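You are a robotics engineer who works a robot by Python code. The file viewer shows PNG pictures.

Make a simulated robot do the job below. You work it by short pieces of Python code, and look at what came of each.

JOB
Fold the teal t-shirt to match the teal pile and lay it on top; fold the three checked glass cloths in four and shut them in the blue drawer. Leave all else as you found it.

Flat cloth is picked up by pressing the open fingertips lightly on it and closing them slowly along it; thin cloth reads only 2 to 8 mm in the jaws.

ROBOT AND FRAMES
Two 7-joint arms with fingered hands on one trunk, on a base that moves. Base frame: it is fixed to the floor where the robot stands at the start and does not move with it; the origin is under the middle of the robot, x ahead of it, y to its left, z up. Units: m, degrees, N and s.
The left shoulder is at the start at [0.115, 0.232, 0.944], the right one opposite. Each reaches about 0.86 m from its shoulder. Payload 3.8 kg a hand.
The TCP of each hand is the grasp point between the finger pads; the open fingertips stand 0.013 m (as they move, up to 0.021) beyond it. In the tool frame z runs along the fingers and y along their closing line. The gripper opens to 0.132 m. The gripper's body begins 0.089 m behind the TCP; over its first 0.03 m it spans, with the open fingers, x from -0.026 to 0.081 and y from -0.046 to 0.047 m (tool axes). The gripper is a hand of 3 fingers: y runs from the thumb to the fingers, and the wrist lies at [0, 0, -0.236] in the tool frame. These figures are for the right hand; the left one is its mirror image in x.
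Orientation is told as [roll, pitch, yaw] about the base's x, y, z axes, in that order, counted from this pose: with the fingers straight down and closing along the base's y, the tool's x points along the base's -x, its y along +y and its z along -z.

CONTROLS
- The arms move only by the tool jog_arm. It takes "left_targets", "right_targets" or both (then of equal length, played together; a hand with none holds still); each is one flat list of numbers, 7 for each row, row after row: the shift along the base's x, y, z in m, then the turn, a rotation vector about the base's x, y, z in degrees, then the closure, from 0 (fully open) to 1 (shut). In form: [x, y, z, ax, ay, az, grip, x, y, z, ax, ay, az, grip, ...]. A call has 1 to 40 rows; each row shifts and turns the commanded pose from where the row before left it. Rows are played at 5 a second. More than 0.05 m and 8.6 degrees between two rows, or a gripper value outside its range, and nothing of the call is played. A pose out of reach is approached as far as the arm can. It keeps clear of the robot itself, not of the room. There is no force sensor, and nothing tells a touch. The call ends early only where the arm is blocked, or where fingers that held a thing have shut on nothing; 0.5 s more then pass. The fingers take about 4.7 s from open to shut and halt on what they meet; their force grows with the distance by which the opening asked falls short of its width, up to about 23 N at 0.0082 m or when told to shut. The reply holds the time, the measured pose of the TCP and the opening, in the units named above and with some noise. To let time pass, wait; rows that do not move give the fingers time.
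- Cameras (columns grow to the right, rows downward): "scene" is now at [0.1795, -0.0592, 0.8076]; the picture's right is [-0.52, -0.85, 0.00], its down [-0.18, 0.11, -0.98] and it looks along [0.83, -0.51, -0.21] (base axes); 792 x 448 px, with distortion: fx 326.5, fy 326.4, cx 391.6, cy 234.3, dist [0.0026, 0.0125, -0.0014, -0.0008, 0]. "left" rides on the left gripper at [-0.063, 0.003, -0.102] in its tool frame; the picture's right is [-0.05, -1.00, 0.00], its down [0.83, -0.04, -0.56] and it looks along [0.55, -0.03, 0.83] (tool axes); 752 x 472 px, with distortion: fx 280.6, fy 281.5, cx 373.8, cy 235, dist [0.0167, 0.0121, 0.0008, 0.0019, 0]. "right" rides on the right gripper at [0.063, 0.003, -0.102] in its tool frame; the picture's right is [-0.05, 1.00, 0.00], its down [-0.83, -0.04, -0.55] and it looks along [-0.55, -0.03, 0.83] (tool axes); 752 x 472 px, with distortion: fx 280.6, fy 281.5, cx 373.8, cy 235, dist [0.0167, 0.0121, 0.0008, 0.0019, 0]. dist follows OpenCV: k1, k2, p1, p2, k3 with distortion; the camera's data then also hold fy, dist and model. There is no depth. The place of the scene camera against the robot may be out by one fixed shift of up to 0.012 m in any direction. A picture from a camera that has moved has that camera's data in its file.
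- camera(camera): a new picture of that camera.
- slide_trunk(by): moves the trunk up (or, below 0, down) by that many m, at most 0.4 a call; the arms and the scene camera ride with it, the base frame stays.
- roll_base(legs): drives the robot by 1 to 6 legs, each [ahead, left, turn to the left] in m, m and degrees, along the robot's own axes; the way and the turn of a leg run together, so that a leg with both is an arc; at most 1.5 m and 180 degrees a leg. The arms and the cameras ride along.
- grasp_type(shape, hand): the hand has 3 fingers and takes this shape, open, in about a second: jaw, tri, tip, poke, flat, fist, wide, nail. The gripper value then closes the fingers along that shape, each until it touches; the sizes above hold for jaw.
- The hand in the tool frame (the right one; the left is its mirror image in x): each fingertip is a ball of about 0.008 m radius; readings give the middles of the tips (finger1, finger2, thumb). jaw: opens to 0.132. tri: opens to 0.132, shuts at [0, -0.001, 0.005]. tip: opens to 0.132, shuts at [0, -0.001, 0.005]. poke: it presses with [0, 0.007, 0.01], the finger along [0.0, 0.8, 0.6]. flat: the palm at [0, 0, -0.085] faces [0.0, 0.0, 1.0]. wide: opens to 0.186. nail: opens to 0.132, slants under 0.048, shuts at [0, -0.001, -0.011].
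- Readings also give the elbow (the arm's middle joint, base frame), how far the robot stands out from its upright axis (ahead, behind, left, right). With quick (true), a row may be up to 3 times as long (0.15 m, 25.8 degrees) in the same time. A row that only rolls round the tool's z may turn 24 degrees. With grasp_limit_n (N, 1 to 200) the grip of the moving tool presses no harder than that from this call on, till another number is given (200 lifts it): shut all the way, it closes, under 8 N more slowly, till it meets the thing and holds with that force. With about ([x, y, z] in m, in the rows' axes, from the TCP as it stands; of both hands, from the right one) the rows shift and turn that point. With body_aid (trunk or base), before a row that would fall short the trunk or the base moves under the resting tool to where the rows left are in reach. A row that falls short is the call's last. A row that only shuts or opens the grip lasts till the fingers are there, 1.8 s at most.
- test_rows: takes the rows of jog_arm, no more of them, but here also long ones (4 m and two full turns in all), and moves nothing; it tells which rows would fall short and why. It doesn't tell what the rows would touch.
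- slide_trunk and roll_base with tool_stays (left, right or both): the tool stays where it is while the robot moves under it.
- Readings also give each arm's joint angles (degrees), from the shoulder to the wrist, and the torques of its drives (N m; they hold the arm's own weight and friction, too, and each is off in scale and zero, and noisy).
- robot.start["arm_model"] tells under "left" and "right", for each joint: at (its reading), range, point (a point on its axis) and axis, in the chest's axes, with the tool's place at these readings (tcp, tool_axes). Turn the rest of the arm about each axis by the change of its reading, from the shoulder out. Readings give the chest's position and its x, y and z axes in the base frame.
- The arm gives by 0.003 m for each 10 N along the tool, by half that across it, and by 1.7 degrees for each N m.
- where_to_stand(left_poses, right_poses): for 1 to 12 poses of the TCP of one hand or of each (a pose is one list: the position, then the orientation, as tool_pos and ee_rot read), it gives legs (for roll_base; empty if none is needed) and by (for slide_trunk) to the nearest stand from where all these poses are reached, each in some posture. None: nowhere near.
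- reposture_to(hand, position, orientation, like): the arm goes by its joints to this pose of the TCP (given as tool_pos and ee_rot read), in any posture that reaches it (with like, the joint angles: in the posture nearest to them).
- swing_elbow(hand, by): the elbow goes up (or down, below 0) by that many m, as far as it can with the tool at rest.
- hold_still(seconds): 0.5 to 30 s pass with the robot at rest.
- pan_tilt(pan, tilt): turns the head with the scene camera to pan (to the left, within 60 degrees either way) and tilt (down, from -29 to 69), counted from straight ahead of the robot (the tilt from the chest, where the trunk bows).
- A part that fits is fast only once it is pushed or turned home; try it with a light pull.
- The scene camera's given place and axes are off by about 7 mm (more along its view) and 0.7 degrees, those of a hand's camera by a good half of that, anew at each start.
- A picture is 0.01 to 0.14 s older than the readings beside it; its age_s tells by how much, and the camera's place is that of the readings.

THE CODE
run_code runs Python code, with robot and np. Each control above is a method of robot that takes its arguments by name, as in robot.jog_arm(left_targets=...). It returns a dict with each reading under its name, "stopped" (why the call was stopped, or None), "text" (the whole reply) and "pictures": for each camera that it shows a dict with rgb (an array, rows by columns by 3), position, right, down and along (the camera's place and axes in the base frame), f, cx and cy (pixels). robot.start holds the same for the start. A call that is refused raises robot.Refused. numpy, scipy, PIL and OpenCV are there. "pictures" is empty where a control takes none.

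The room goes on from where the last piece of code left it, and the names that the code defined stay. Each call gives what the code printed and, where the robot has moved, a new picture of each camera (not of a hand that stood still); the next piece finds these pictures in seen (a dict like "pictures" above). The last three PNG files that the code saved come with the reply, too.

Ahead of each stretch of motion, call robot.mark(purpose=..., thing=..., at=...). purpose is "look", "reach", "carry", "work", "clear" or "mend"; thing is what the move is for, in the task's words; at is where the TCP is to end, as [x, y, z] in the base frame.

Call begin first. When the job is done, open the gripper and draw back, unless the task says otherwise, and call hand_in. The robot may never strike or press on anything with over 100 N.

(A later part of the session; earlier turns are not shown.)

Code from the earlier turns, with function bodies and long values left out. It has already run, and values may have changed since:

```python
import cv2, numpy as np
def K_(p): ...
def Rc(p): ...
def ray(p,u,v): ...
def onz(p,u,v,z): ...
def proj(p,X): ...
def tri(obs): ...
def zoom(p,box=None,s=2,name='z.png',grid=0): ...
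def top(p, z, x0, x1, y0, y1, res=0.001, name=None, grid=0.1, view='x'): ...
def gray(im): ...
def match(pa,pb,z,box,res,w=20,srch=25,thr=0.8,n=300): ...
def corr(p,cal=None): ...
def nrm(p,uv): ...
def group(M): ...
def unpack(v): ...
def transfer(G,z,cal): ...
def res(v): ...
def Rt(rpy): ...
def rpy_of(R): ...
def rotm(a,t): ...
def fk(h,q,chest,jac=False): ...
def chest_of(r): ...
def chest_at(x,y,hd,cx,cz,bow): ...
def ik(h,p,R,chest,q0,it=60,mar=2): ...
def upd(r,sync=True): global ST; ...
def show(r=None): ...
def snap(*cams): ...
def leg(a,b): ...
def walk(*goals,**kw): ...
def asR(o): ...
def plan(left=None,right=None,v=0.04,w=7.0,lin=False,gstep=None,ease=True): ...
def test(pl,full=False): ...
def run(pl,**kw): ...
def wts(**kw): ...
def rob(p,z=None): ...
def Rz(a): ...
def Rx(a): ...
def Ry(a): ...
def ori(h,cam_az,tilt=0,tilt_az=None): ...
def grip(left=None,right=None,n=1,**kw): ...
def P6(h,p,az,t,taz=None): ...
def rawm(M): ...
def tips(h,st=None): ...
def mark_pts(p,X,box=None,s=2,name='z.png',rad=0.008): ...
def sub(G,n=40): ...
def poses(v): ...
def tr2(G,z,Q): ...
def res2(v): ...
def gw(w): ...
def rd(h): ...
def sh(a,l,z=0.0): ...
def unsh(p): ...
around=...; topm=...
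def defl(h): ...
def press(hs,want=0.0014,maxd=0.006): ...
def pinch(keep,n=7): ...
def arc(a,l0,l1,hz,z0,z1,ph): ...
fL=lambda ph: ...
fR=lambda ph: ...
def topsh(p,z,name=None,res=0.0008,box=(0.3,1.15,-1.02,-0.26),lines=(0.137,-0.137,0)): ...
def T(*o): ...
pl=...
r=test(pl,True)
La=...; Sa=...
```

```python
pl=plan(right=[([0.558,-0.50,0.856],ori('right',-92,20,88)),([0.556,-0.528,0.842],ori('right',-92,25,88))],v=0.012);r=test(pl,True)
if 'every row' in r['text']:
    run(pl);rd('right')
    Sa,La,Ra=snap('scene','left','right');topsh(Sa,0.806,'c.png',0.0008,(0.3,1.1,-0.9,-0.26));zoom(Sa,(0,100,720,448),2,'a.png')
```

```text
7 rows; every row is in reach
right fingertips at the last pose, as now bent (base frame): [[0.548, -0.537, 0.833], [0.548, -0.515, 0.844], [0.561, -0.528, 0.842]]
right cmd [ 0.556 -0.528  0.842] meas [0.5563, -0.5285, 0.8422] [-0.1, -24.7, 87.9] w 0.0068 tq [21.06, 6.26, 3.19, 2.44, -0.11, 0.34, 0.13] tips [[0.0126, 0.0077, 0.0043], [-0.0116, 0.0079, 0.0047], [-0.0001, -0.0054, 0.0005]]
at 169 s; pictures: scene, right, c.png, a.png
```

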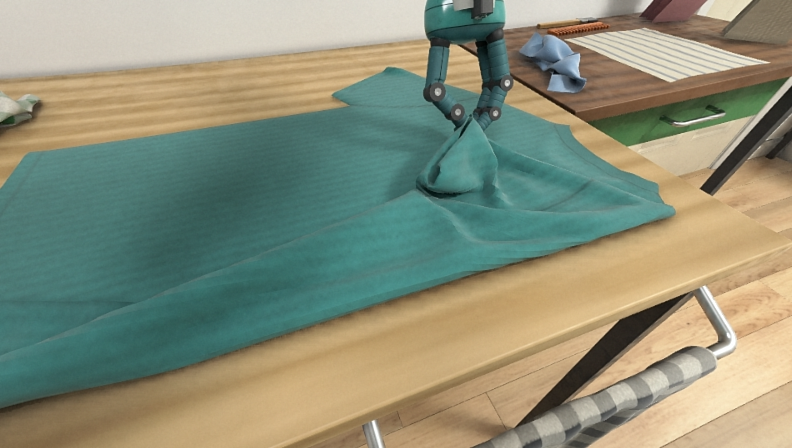

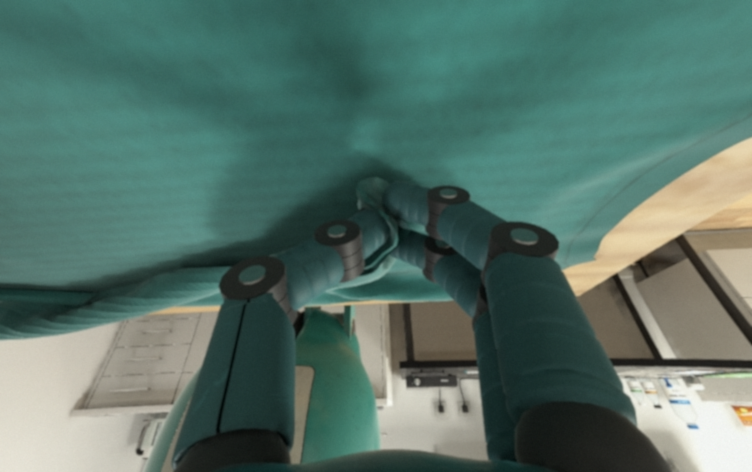

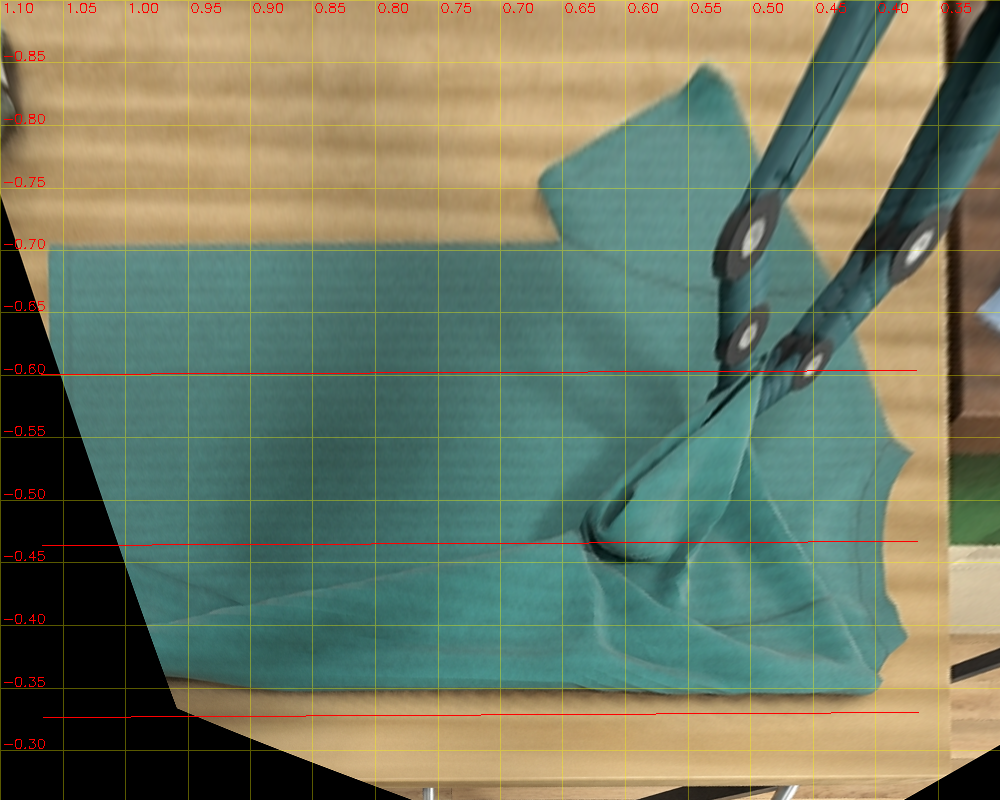

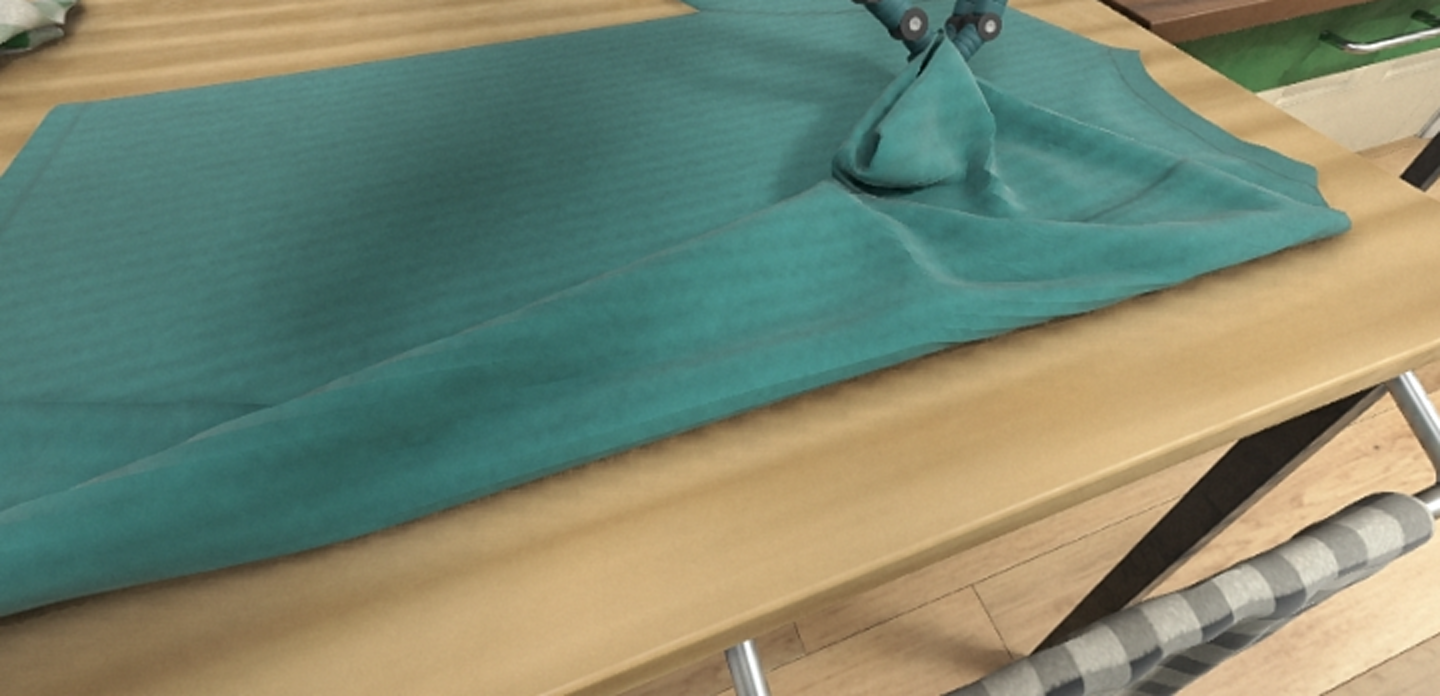

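```python
upd(robot.pan_tilt(pan=25,tilt=50))
Sa,La=snap('scene','left');topsh(Sa,0.806,'c.png',0.0005,(0.6,1.15,-0.75,-0.26));topsh(La,0.808,'b.png',0.0005,(0.6,1.15,-0.75,-0.26));zoom(La,(160,0,560,440),2,'a.png',20)
```

```text
at 172 s; pictures: scene, c.png, b.png, a.png
```

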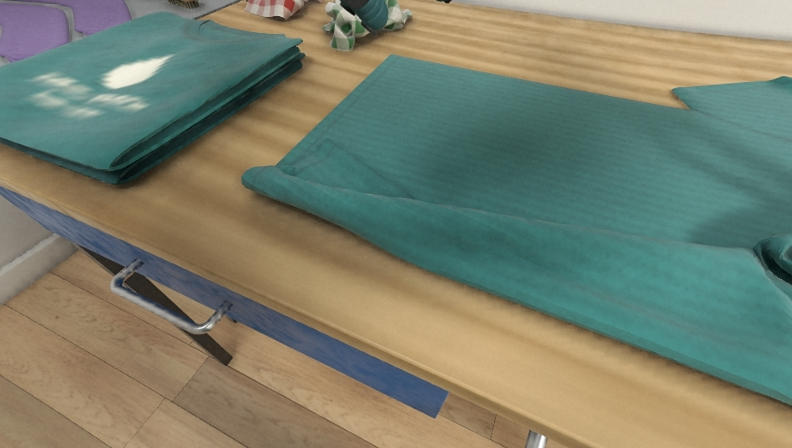

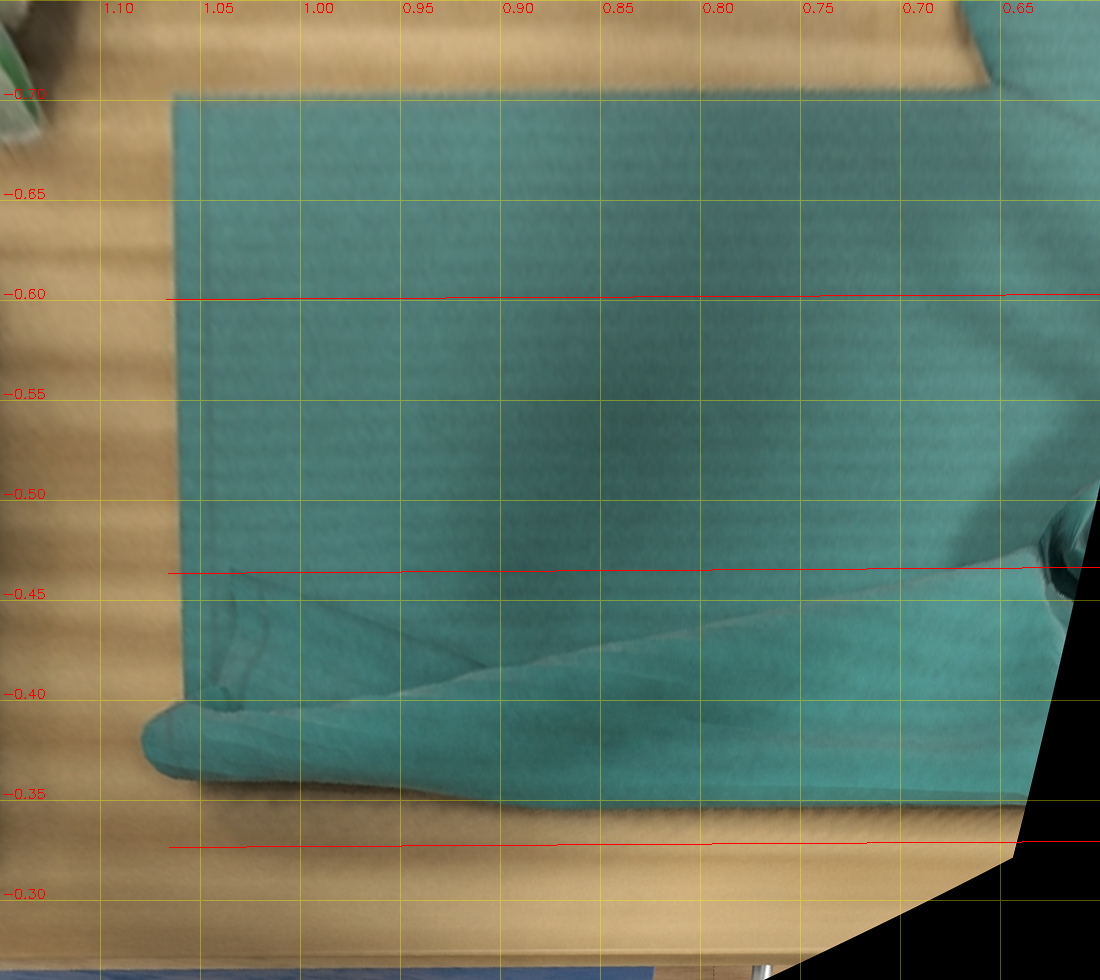

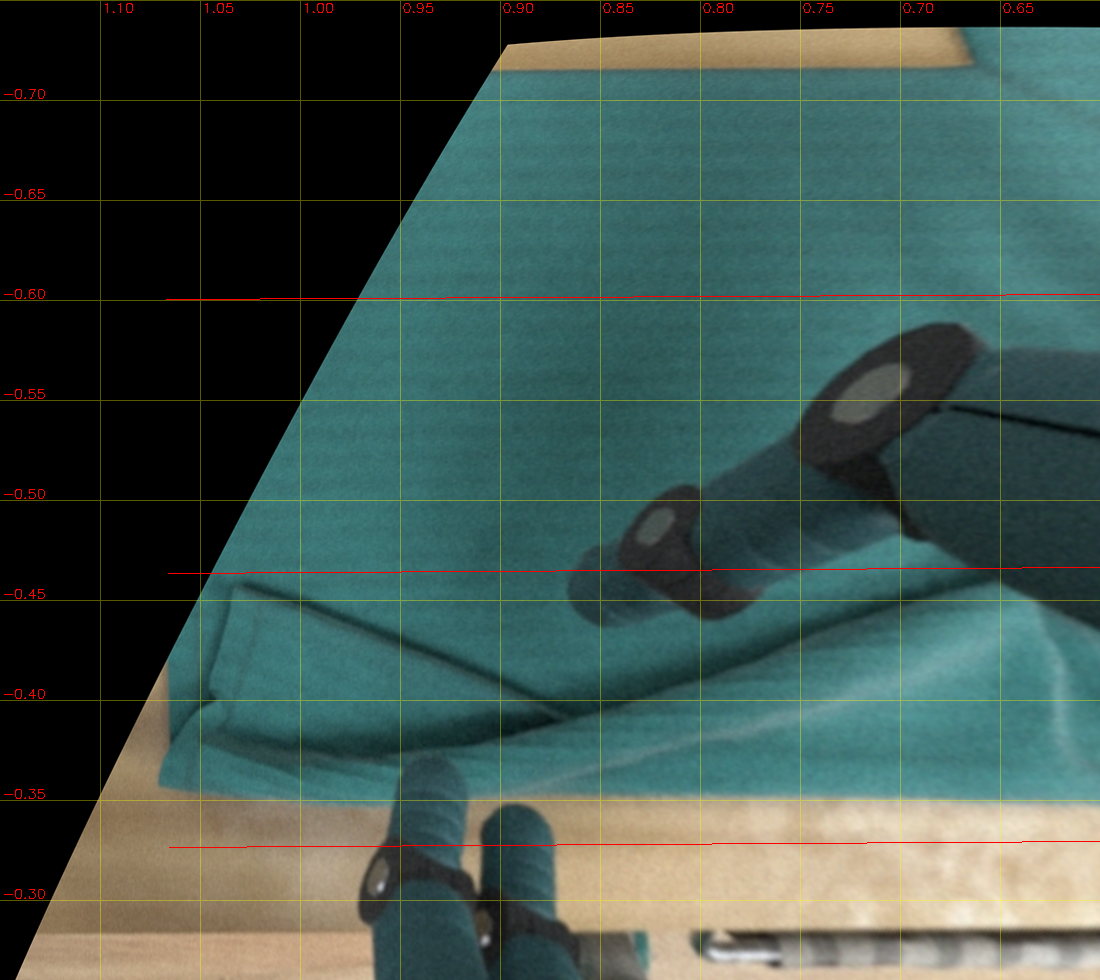

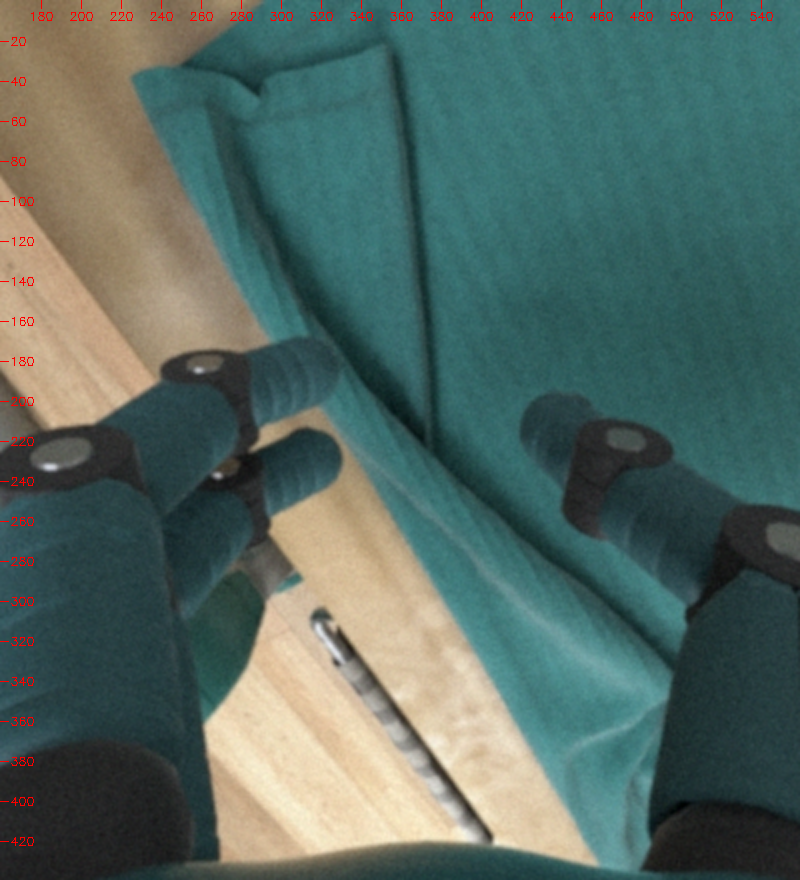

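```python
pL=np.array([1.0,-0.428,0.85])
robot.mark(purpose="mend",thing="the tucked-under edge of the t-shirt's near flap",at=[1.0,-0.428,0.815])
pl=plan(left=[([0.985,-0.428,0.90],ori('left',-95,3)),(pL,ori('left',-113,0),gw(0.037))],right=[([0.57,-0.522,0.836],ori('right',-92,8,88)),([0.578,-0.52,0.822],ori('right',-92,0))],v=0.025,w=8);r=test(pl,True)
if 'every row' in r['text']:
    run(pl);rd('right')
    La=snap('left');topm(La,0.807,around(pL,0.11),0.0003,tips('left'),'a.png')
```

```text
12 rows; every row is in reach
left fingertips at the last pose, as now bent (base frame): [[1.021, -0.45, 0.845], [1.031, -0.428, 0.845], [0.972, -0.416, 0.847]]
right fingertips at the last pose, as now bent (base frame): [[0.569, -0.532, 0.818], [0.57, -0.508, 0.818], [0.582, -0.52, 0.822]]
right cmd [ 0.578 -0.52   0.822] meas [0.5777, -0.5201, 0.8222] [0.1, -0.2, 88.1] w 0.0068 tq [18.39, 5.45, 5.25, 1.98, -0.07, -0.14, 0.09] tips [[0.0126, 0.0077, 0.0043], [-0.0116, 0.0079, 0.0047], [0.0001, -0.0041, -0.0002]]
at 175 s; pictures: scene, right, left, a.png
```

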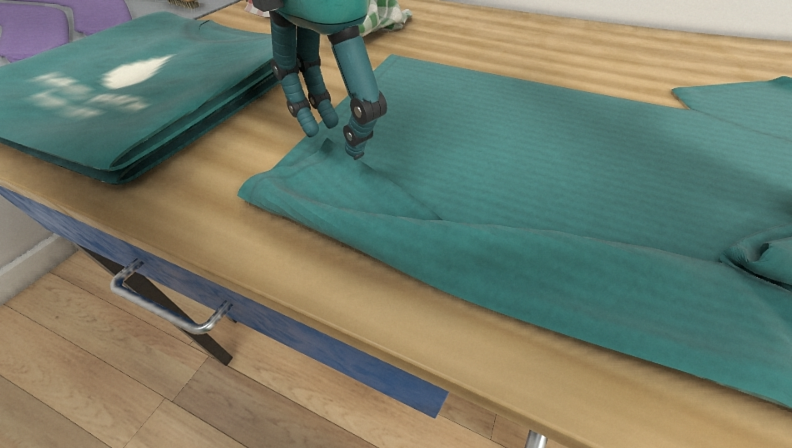

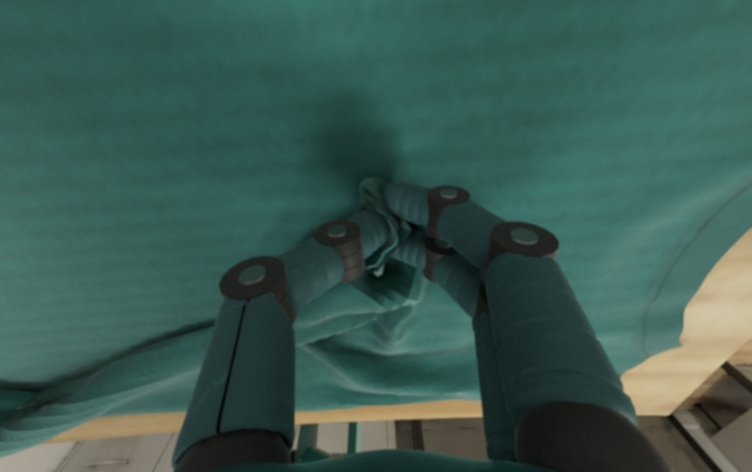

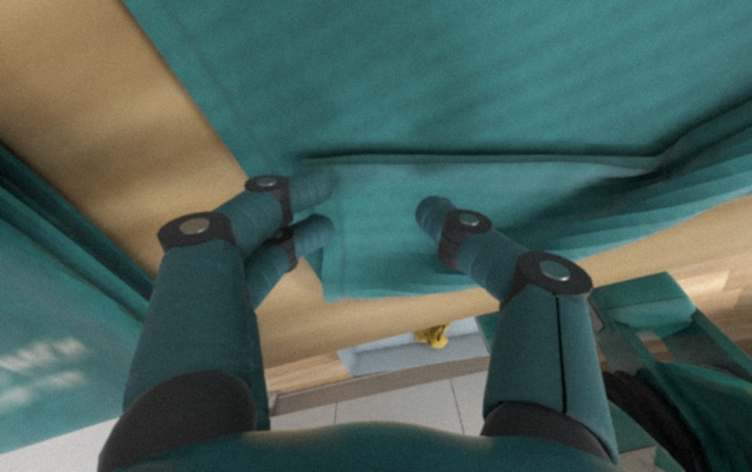

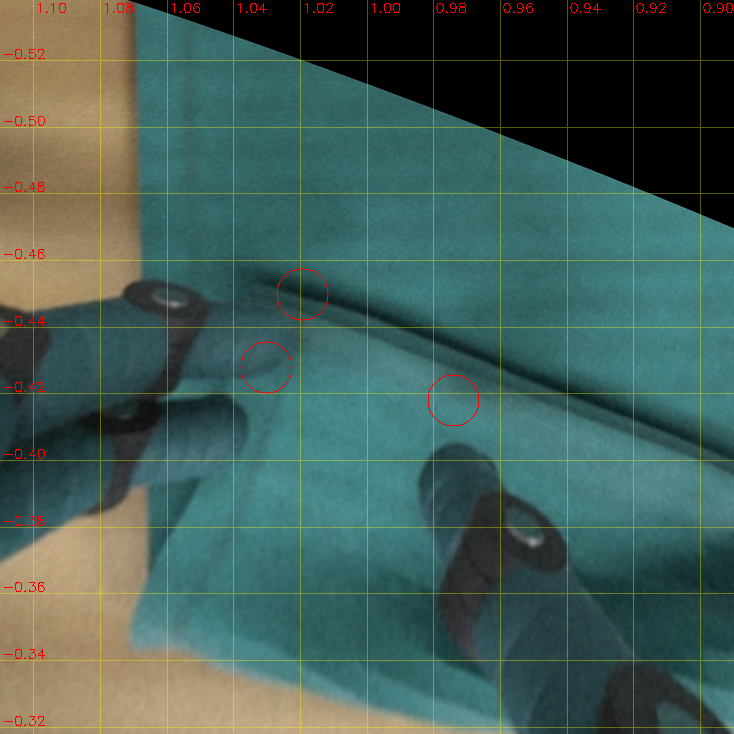

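```python
pL=np.array([1.004,-0.421,0.8148])
run(plan(left=[(pL,)],right=[([0.578,-0.52,0.816],)],v=0.012))
press(['right'],want=0.0016);print(defl('left'))
press(['left'],want=0.0008)
pinch(dict(left='fingers'),n=8)
La=snap('left');zoom(La,(220,60,560,360),3,'b.png',20)
```

```text
defl {'right': (np.float64(0.816), np.float64(0.0005))}
defl {'right': (np.float64(0.8143), np.float64(0.0016))}
0.0013000000000000789
defl {'left': (np.float64(0.8148), np.float64(0.0013))}
left cmd [ 1.0195 -0.4276  0.8148] meas [1.0191, -0.4269, 0.8158] [-0.3, -0.3, -113.1] w 0.009 tq [9.48, 6.55, 6.44, 0.18, -0.13, 0.14, 0.0] tips [[-0.0116, 0.0078, 0.0028], [0.0107, 0.0078, 0.0027], [-0.0002, -0.0067, 0.0004]]
at 182 s; pictures: scene, right, left, b.png
```

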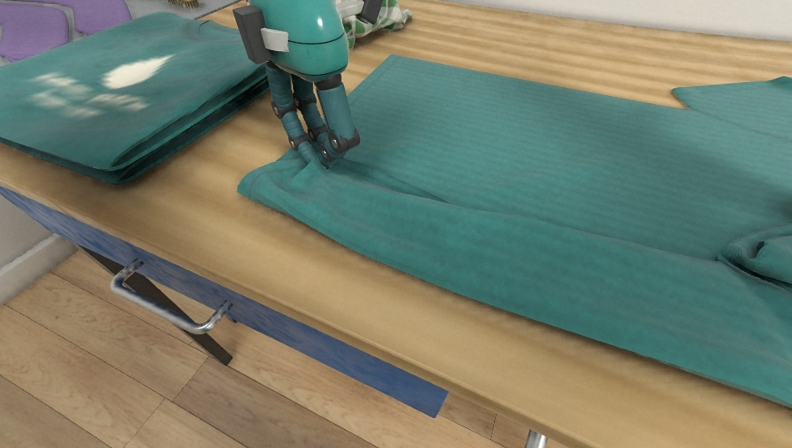

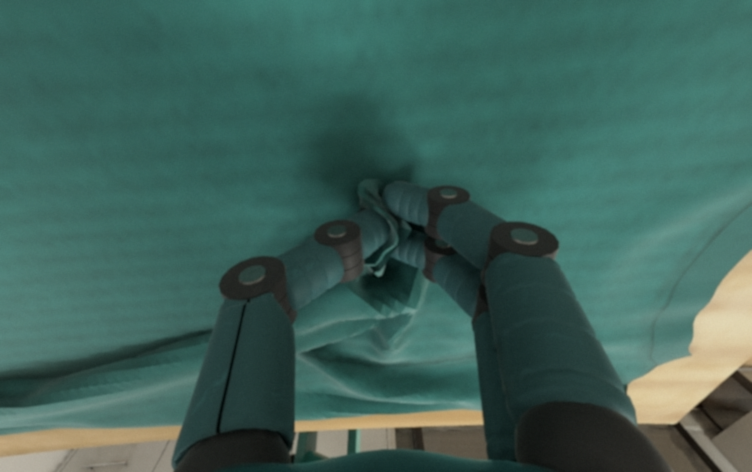

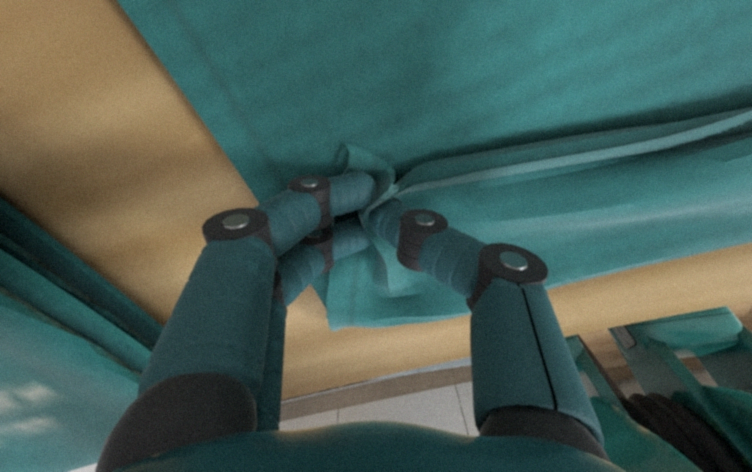

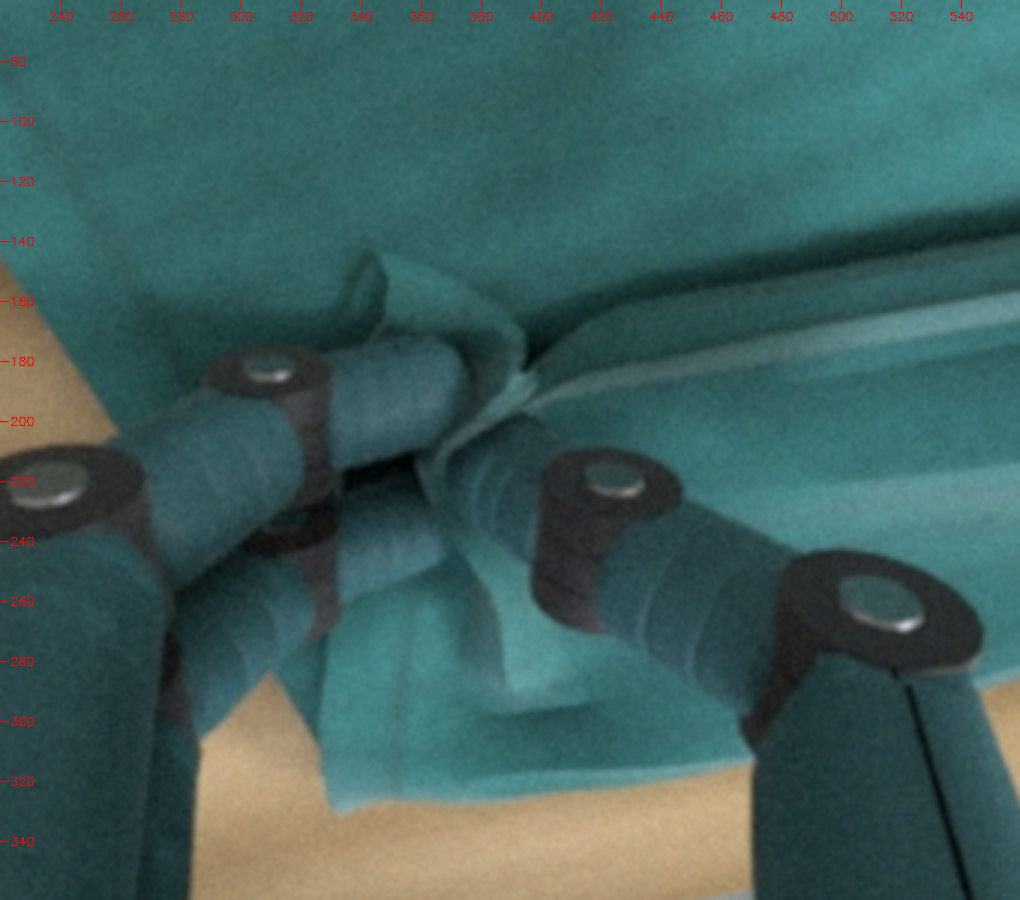

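```python
pl=plan(left=[([1.026,-0.422,0.84],ori('left',-105,0)),([1.034,-0.405,0.875],ori('left',-95,0))],right=[([0.574,-0.51,0.855],),([0.56,-0.475,0.905],ori('right',-92,8,88))],v=0.015);r=test(pl,True)
run(pl);rd('left');rd('right')
upd(robot.pan_tilt(pan=0,tilt=50))
Sa,La,Ra=snap('scene','left','right')
```

```text
8 rows; every row is in reach
left fingertips at the last pose, as now bent (base frame): [[1.04, -0.417, 0.872], [1.042, -0.393, 0.872], [1.027, -0.404, 0.875]]
right fingertips at the last pose, as now bent (base frame): [[0.551, -0.486, 0.899], [0.552, -0.462, 0.903], [0.565, -0.475, 0.905]]
left cmd [ 1.034 -0.405  0.875] meas [1.0333, -0.4048, 0.8756] [-0.2, -0.2, -95.3] w 0.0087 tq [9.33, 6.6, 7.02, 0.01, 0.04, 0.22, 0.0] tips [[-0.0116, 0.0078, 0.0028], [0.0107, 0.0078, 0.0027], [-0.0002, -0.0067, 0.0004]]
right cmd [ 0.56  -0.475  0.905] meas [0.5594, -0.4749, 0.9056] [0.2, -8.2, 88.1] w 0.0066 tq [18.04, 5.82, 5.37, 1.31, -0.04, 0.27, 0.09] tips [[0.0126, 0.0077, 0.0043], [-0.0116, 0.0079, 0.0047], [0.0003, -0.0049, 0.0005]]
at 186 s; pictures: scene, right, left
```

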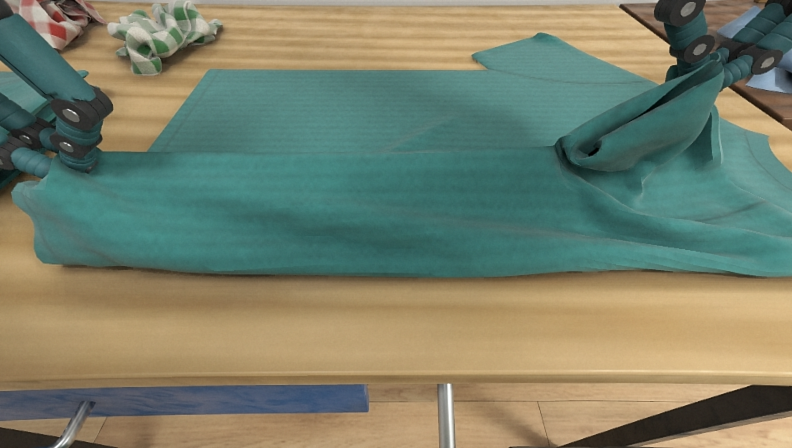

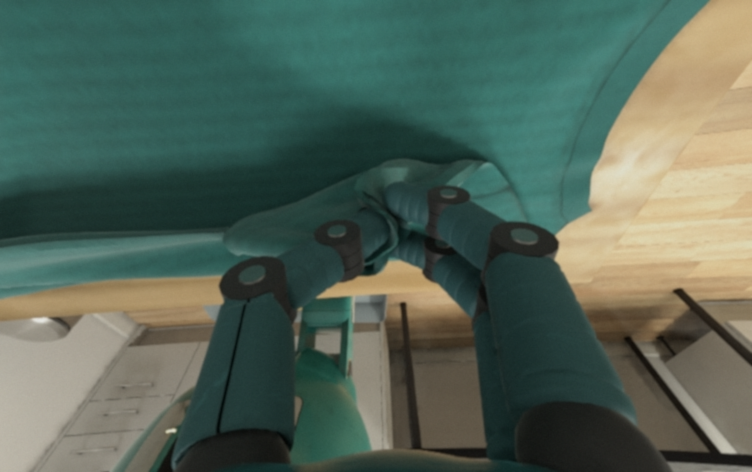

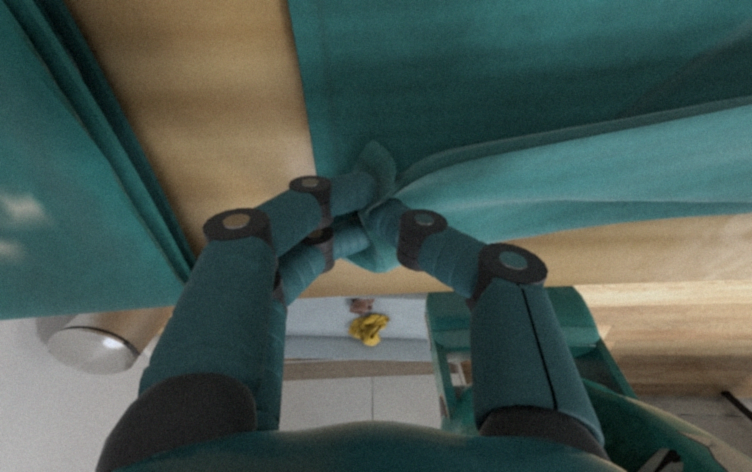

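```python
pl=plan(left=[([1.033,-0.418,0.85],),([1.031,-0.424,0.823],ori('left',-92,10))],right=[([0.564,-0.505,0.865],),([0.566,-0.518,0.828],ori('right',-92,20,88))],v=0.015);r=test(pl,True)
run(pl)
Sa,La,Ra=snap('scene','left','right');topsh(Sa,0.806,'c.png',0.0007,(0.3,1.15,-0.9,-0.26))
```

```text
7 rows; every row is in reach
left fingertips at the last pose, as now bent (base frame): [[1.039, -0.436, 0.822], [1.04, -0.412, 0.818], [1.025, -0.423, 0.823]]
right fingertips at the last pose, as now bent (base frame): [[0.558, -0.527, 0.82], [0.559, -0.505, 0.828], [0.571, -0.518, 0.827]]
at 188 s; pictures: scene, right, left, c.png
```

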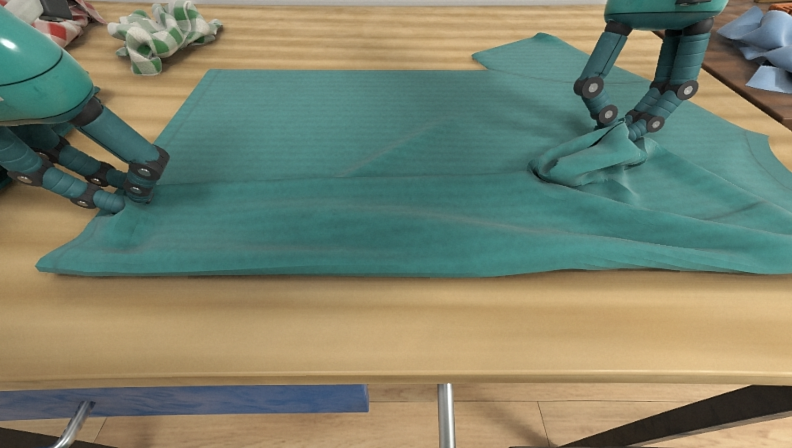

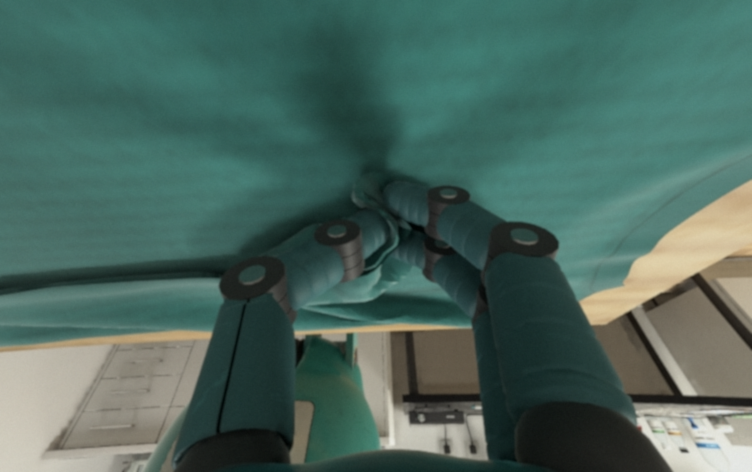

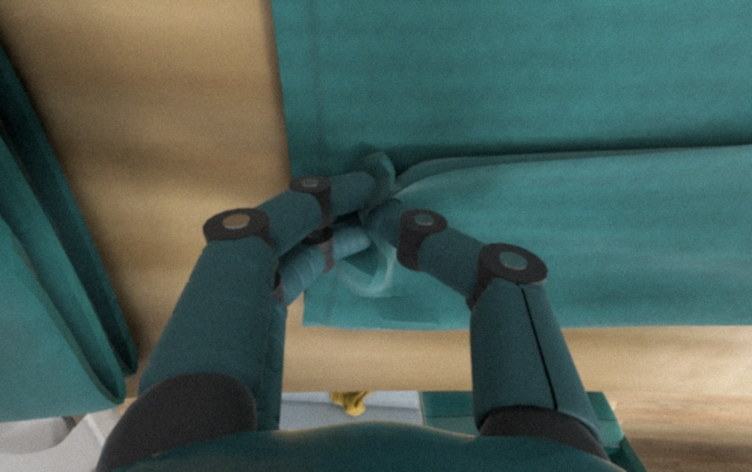

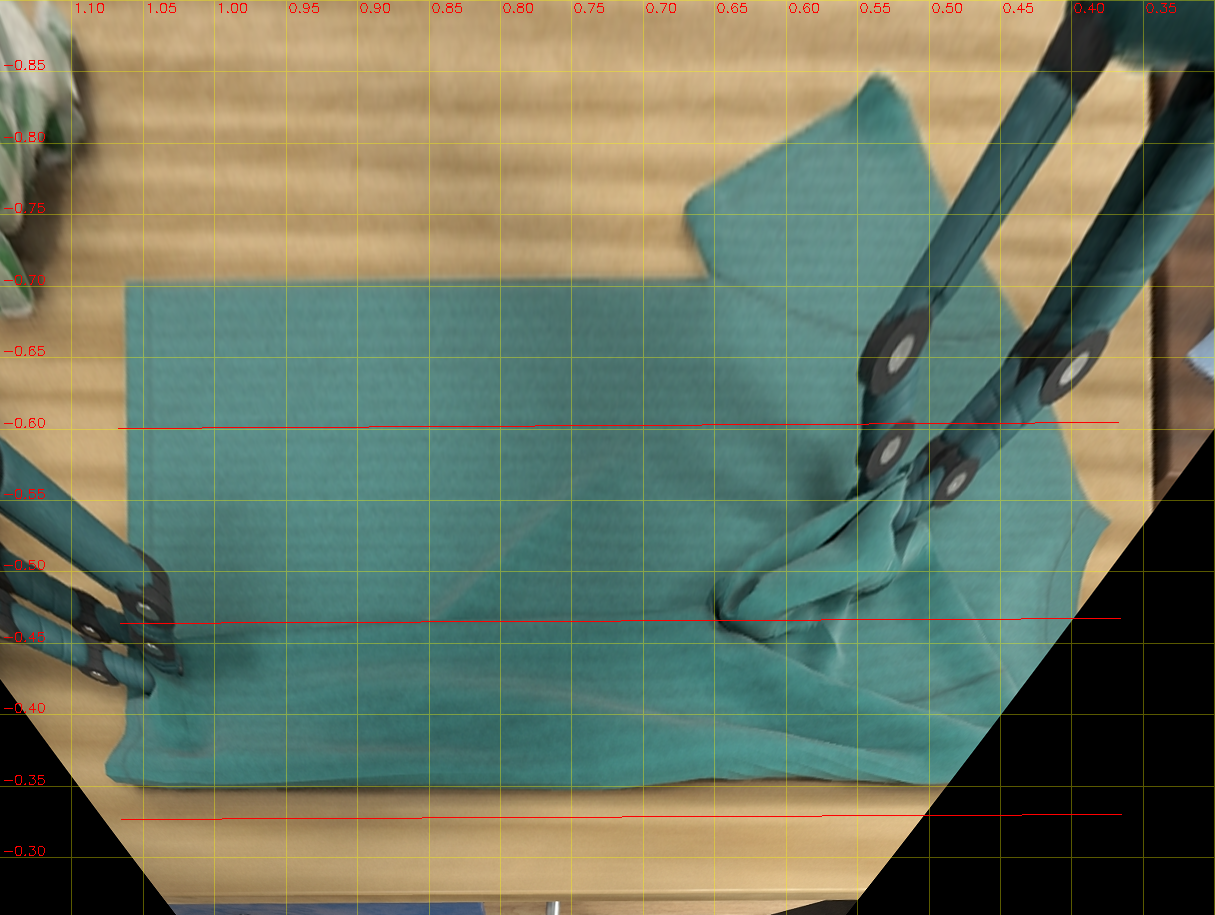

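```python
pl=plan(left=[([1.032,-0.385,0.862],ori('left',-92,3)),([1.032,-0.332,0.872],ori('left',-92,0)),([1.032,-0.365,0.855],ori('left',-92,4)),([1.031,-0.388,0.823],ori('left',-92,10))],
        right=[([0.565,-0.46,0.92],ori('right',-95,12,70)),([0.563,-0.345,0.955],ori('right',-102,14,25)),([0.563,-0.435,0.91],ori('right',-96,12,65)),([0.565,-0.482,0.828],ori('right',-92,18,88))],v=0.022);r=test(pl,True)
if 'every row' in r['text']:
    run(pl)
    Sa,La,Ra=snap('scene','left','right');topsh(Sa,0.806,'c.png',0.0007,(0.3,1.15,-0.9,-0.26))
```

```text
21 rows; every row is in reach
left fingertips at the last pose, as now bent (base frame): [[1.039, -0.4, 0.822], [1.039, -0.376, 0.818], [1.025, -0.387, 0.823]]
right fingertips at the last pose, as now bent (base frame): [[0.556, -0.492, 0.82], [0.557, -0.469, 0.827], [0.57, -0.482, 0.827]]
at 194 s; pictures: scene, right, left, c.png
```

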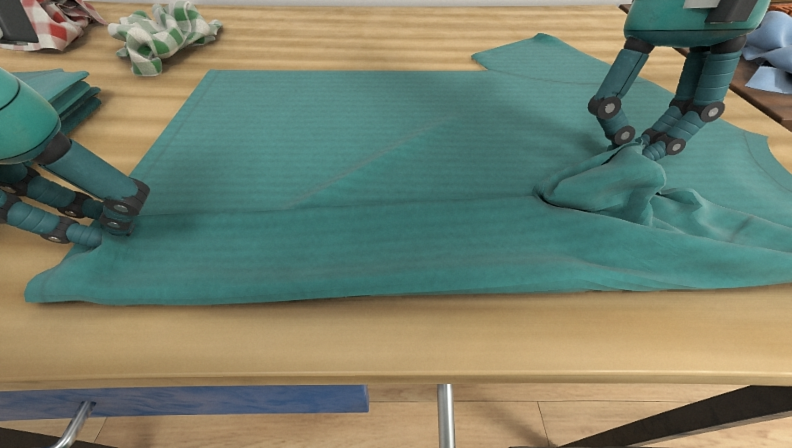

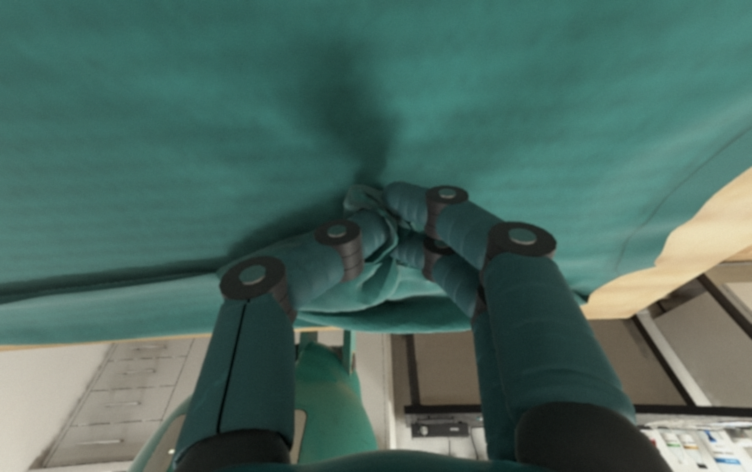

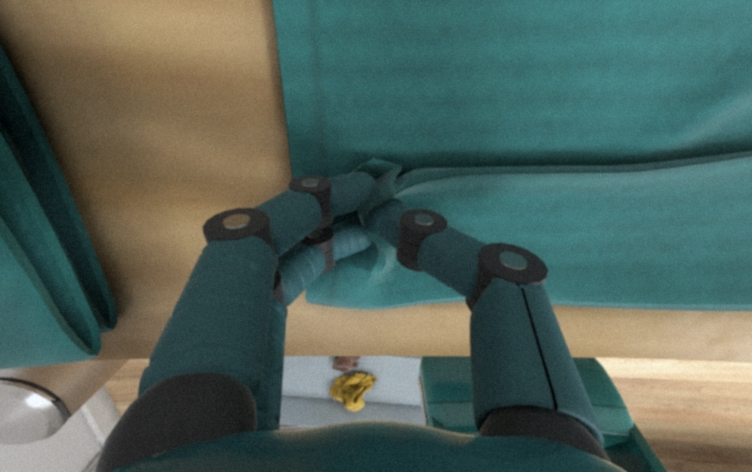

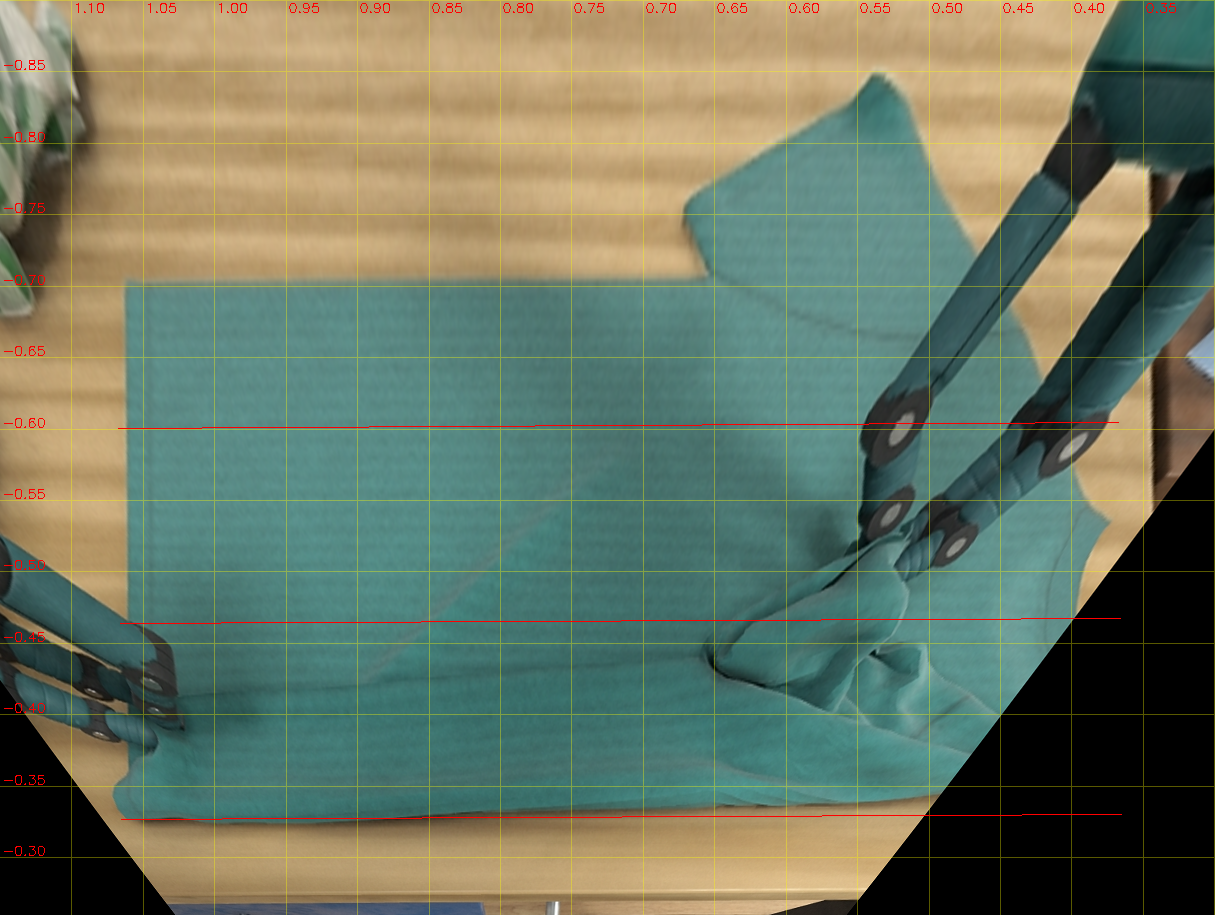

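```python
robot.mark(purpose="clear",thing="the near flap of the teal t-shirt",at=[0.97,-0.5,0.96])
grip(left=gw(0.045),right=gw(0.06))
pl=plan(left=[([1.033,-0.392,0.87],),([0.97,-0.50,0.96],ori('left',-90,20),gw(0.04))],right=[([0.565,-0.485,0.88],ori('right',-92,8,88)),([0.55,-0.50,0.96],ori('right',-92,15),gw(0.05))],v=[0.025,0.04],w=8);run(pl);show()
upd(robot.pan_tilt(pan=-20,tilt=45))
S14,L14,R14=snap('scene','left','right');topsh(S14,0.806,'a.png',0.0007,(0.3,1.15,-0.92,-0.26));zoom(S14,(400,110,720,300),5,'b.png',10);zoom(R14,(220,100,560,380),4,'c.png',20)
```

```text
left [0.9696, -0.4995, 0.9603] [0.3, -19.9, -89.9] w 0.0411 q [79.4, 61.1, -66.3, 115.6, -110.5, 83.4, -17.1] elb [1.2411, -0.2959, 1.1867]
right [0.5501, -0.4995, 0.96] [-0.3, 15.0, 87.9] w 0.0497 q [66.9, 66.4, -51.3, 111.3, -106.5, 88.0, -31.3] elb [0.3189, -0.2531, 1.1591]
t 197.3 base [0.7992, -0.0188, -90.3] out [0.54, 0.28, 0.5, 0.55] chest [0.8001, -0.0011, 1.1821] bow 7.5 trunk [-0.479, 0.002]
at 198 s; pictures: scene, right, left, a.png, b.png, c.png
```

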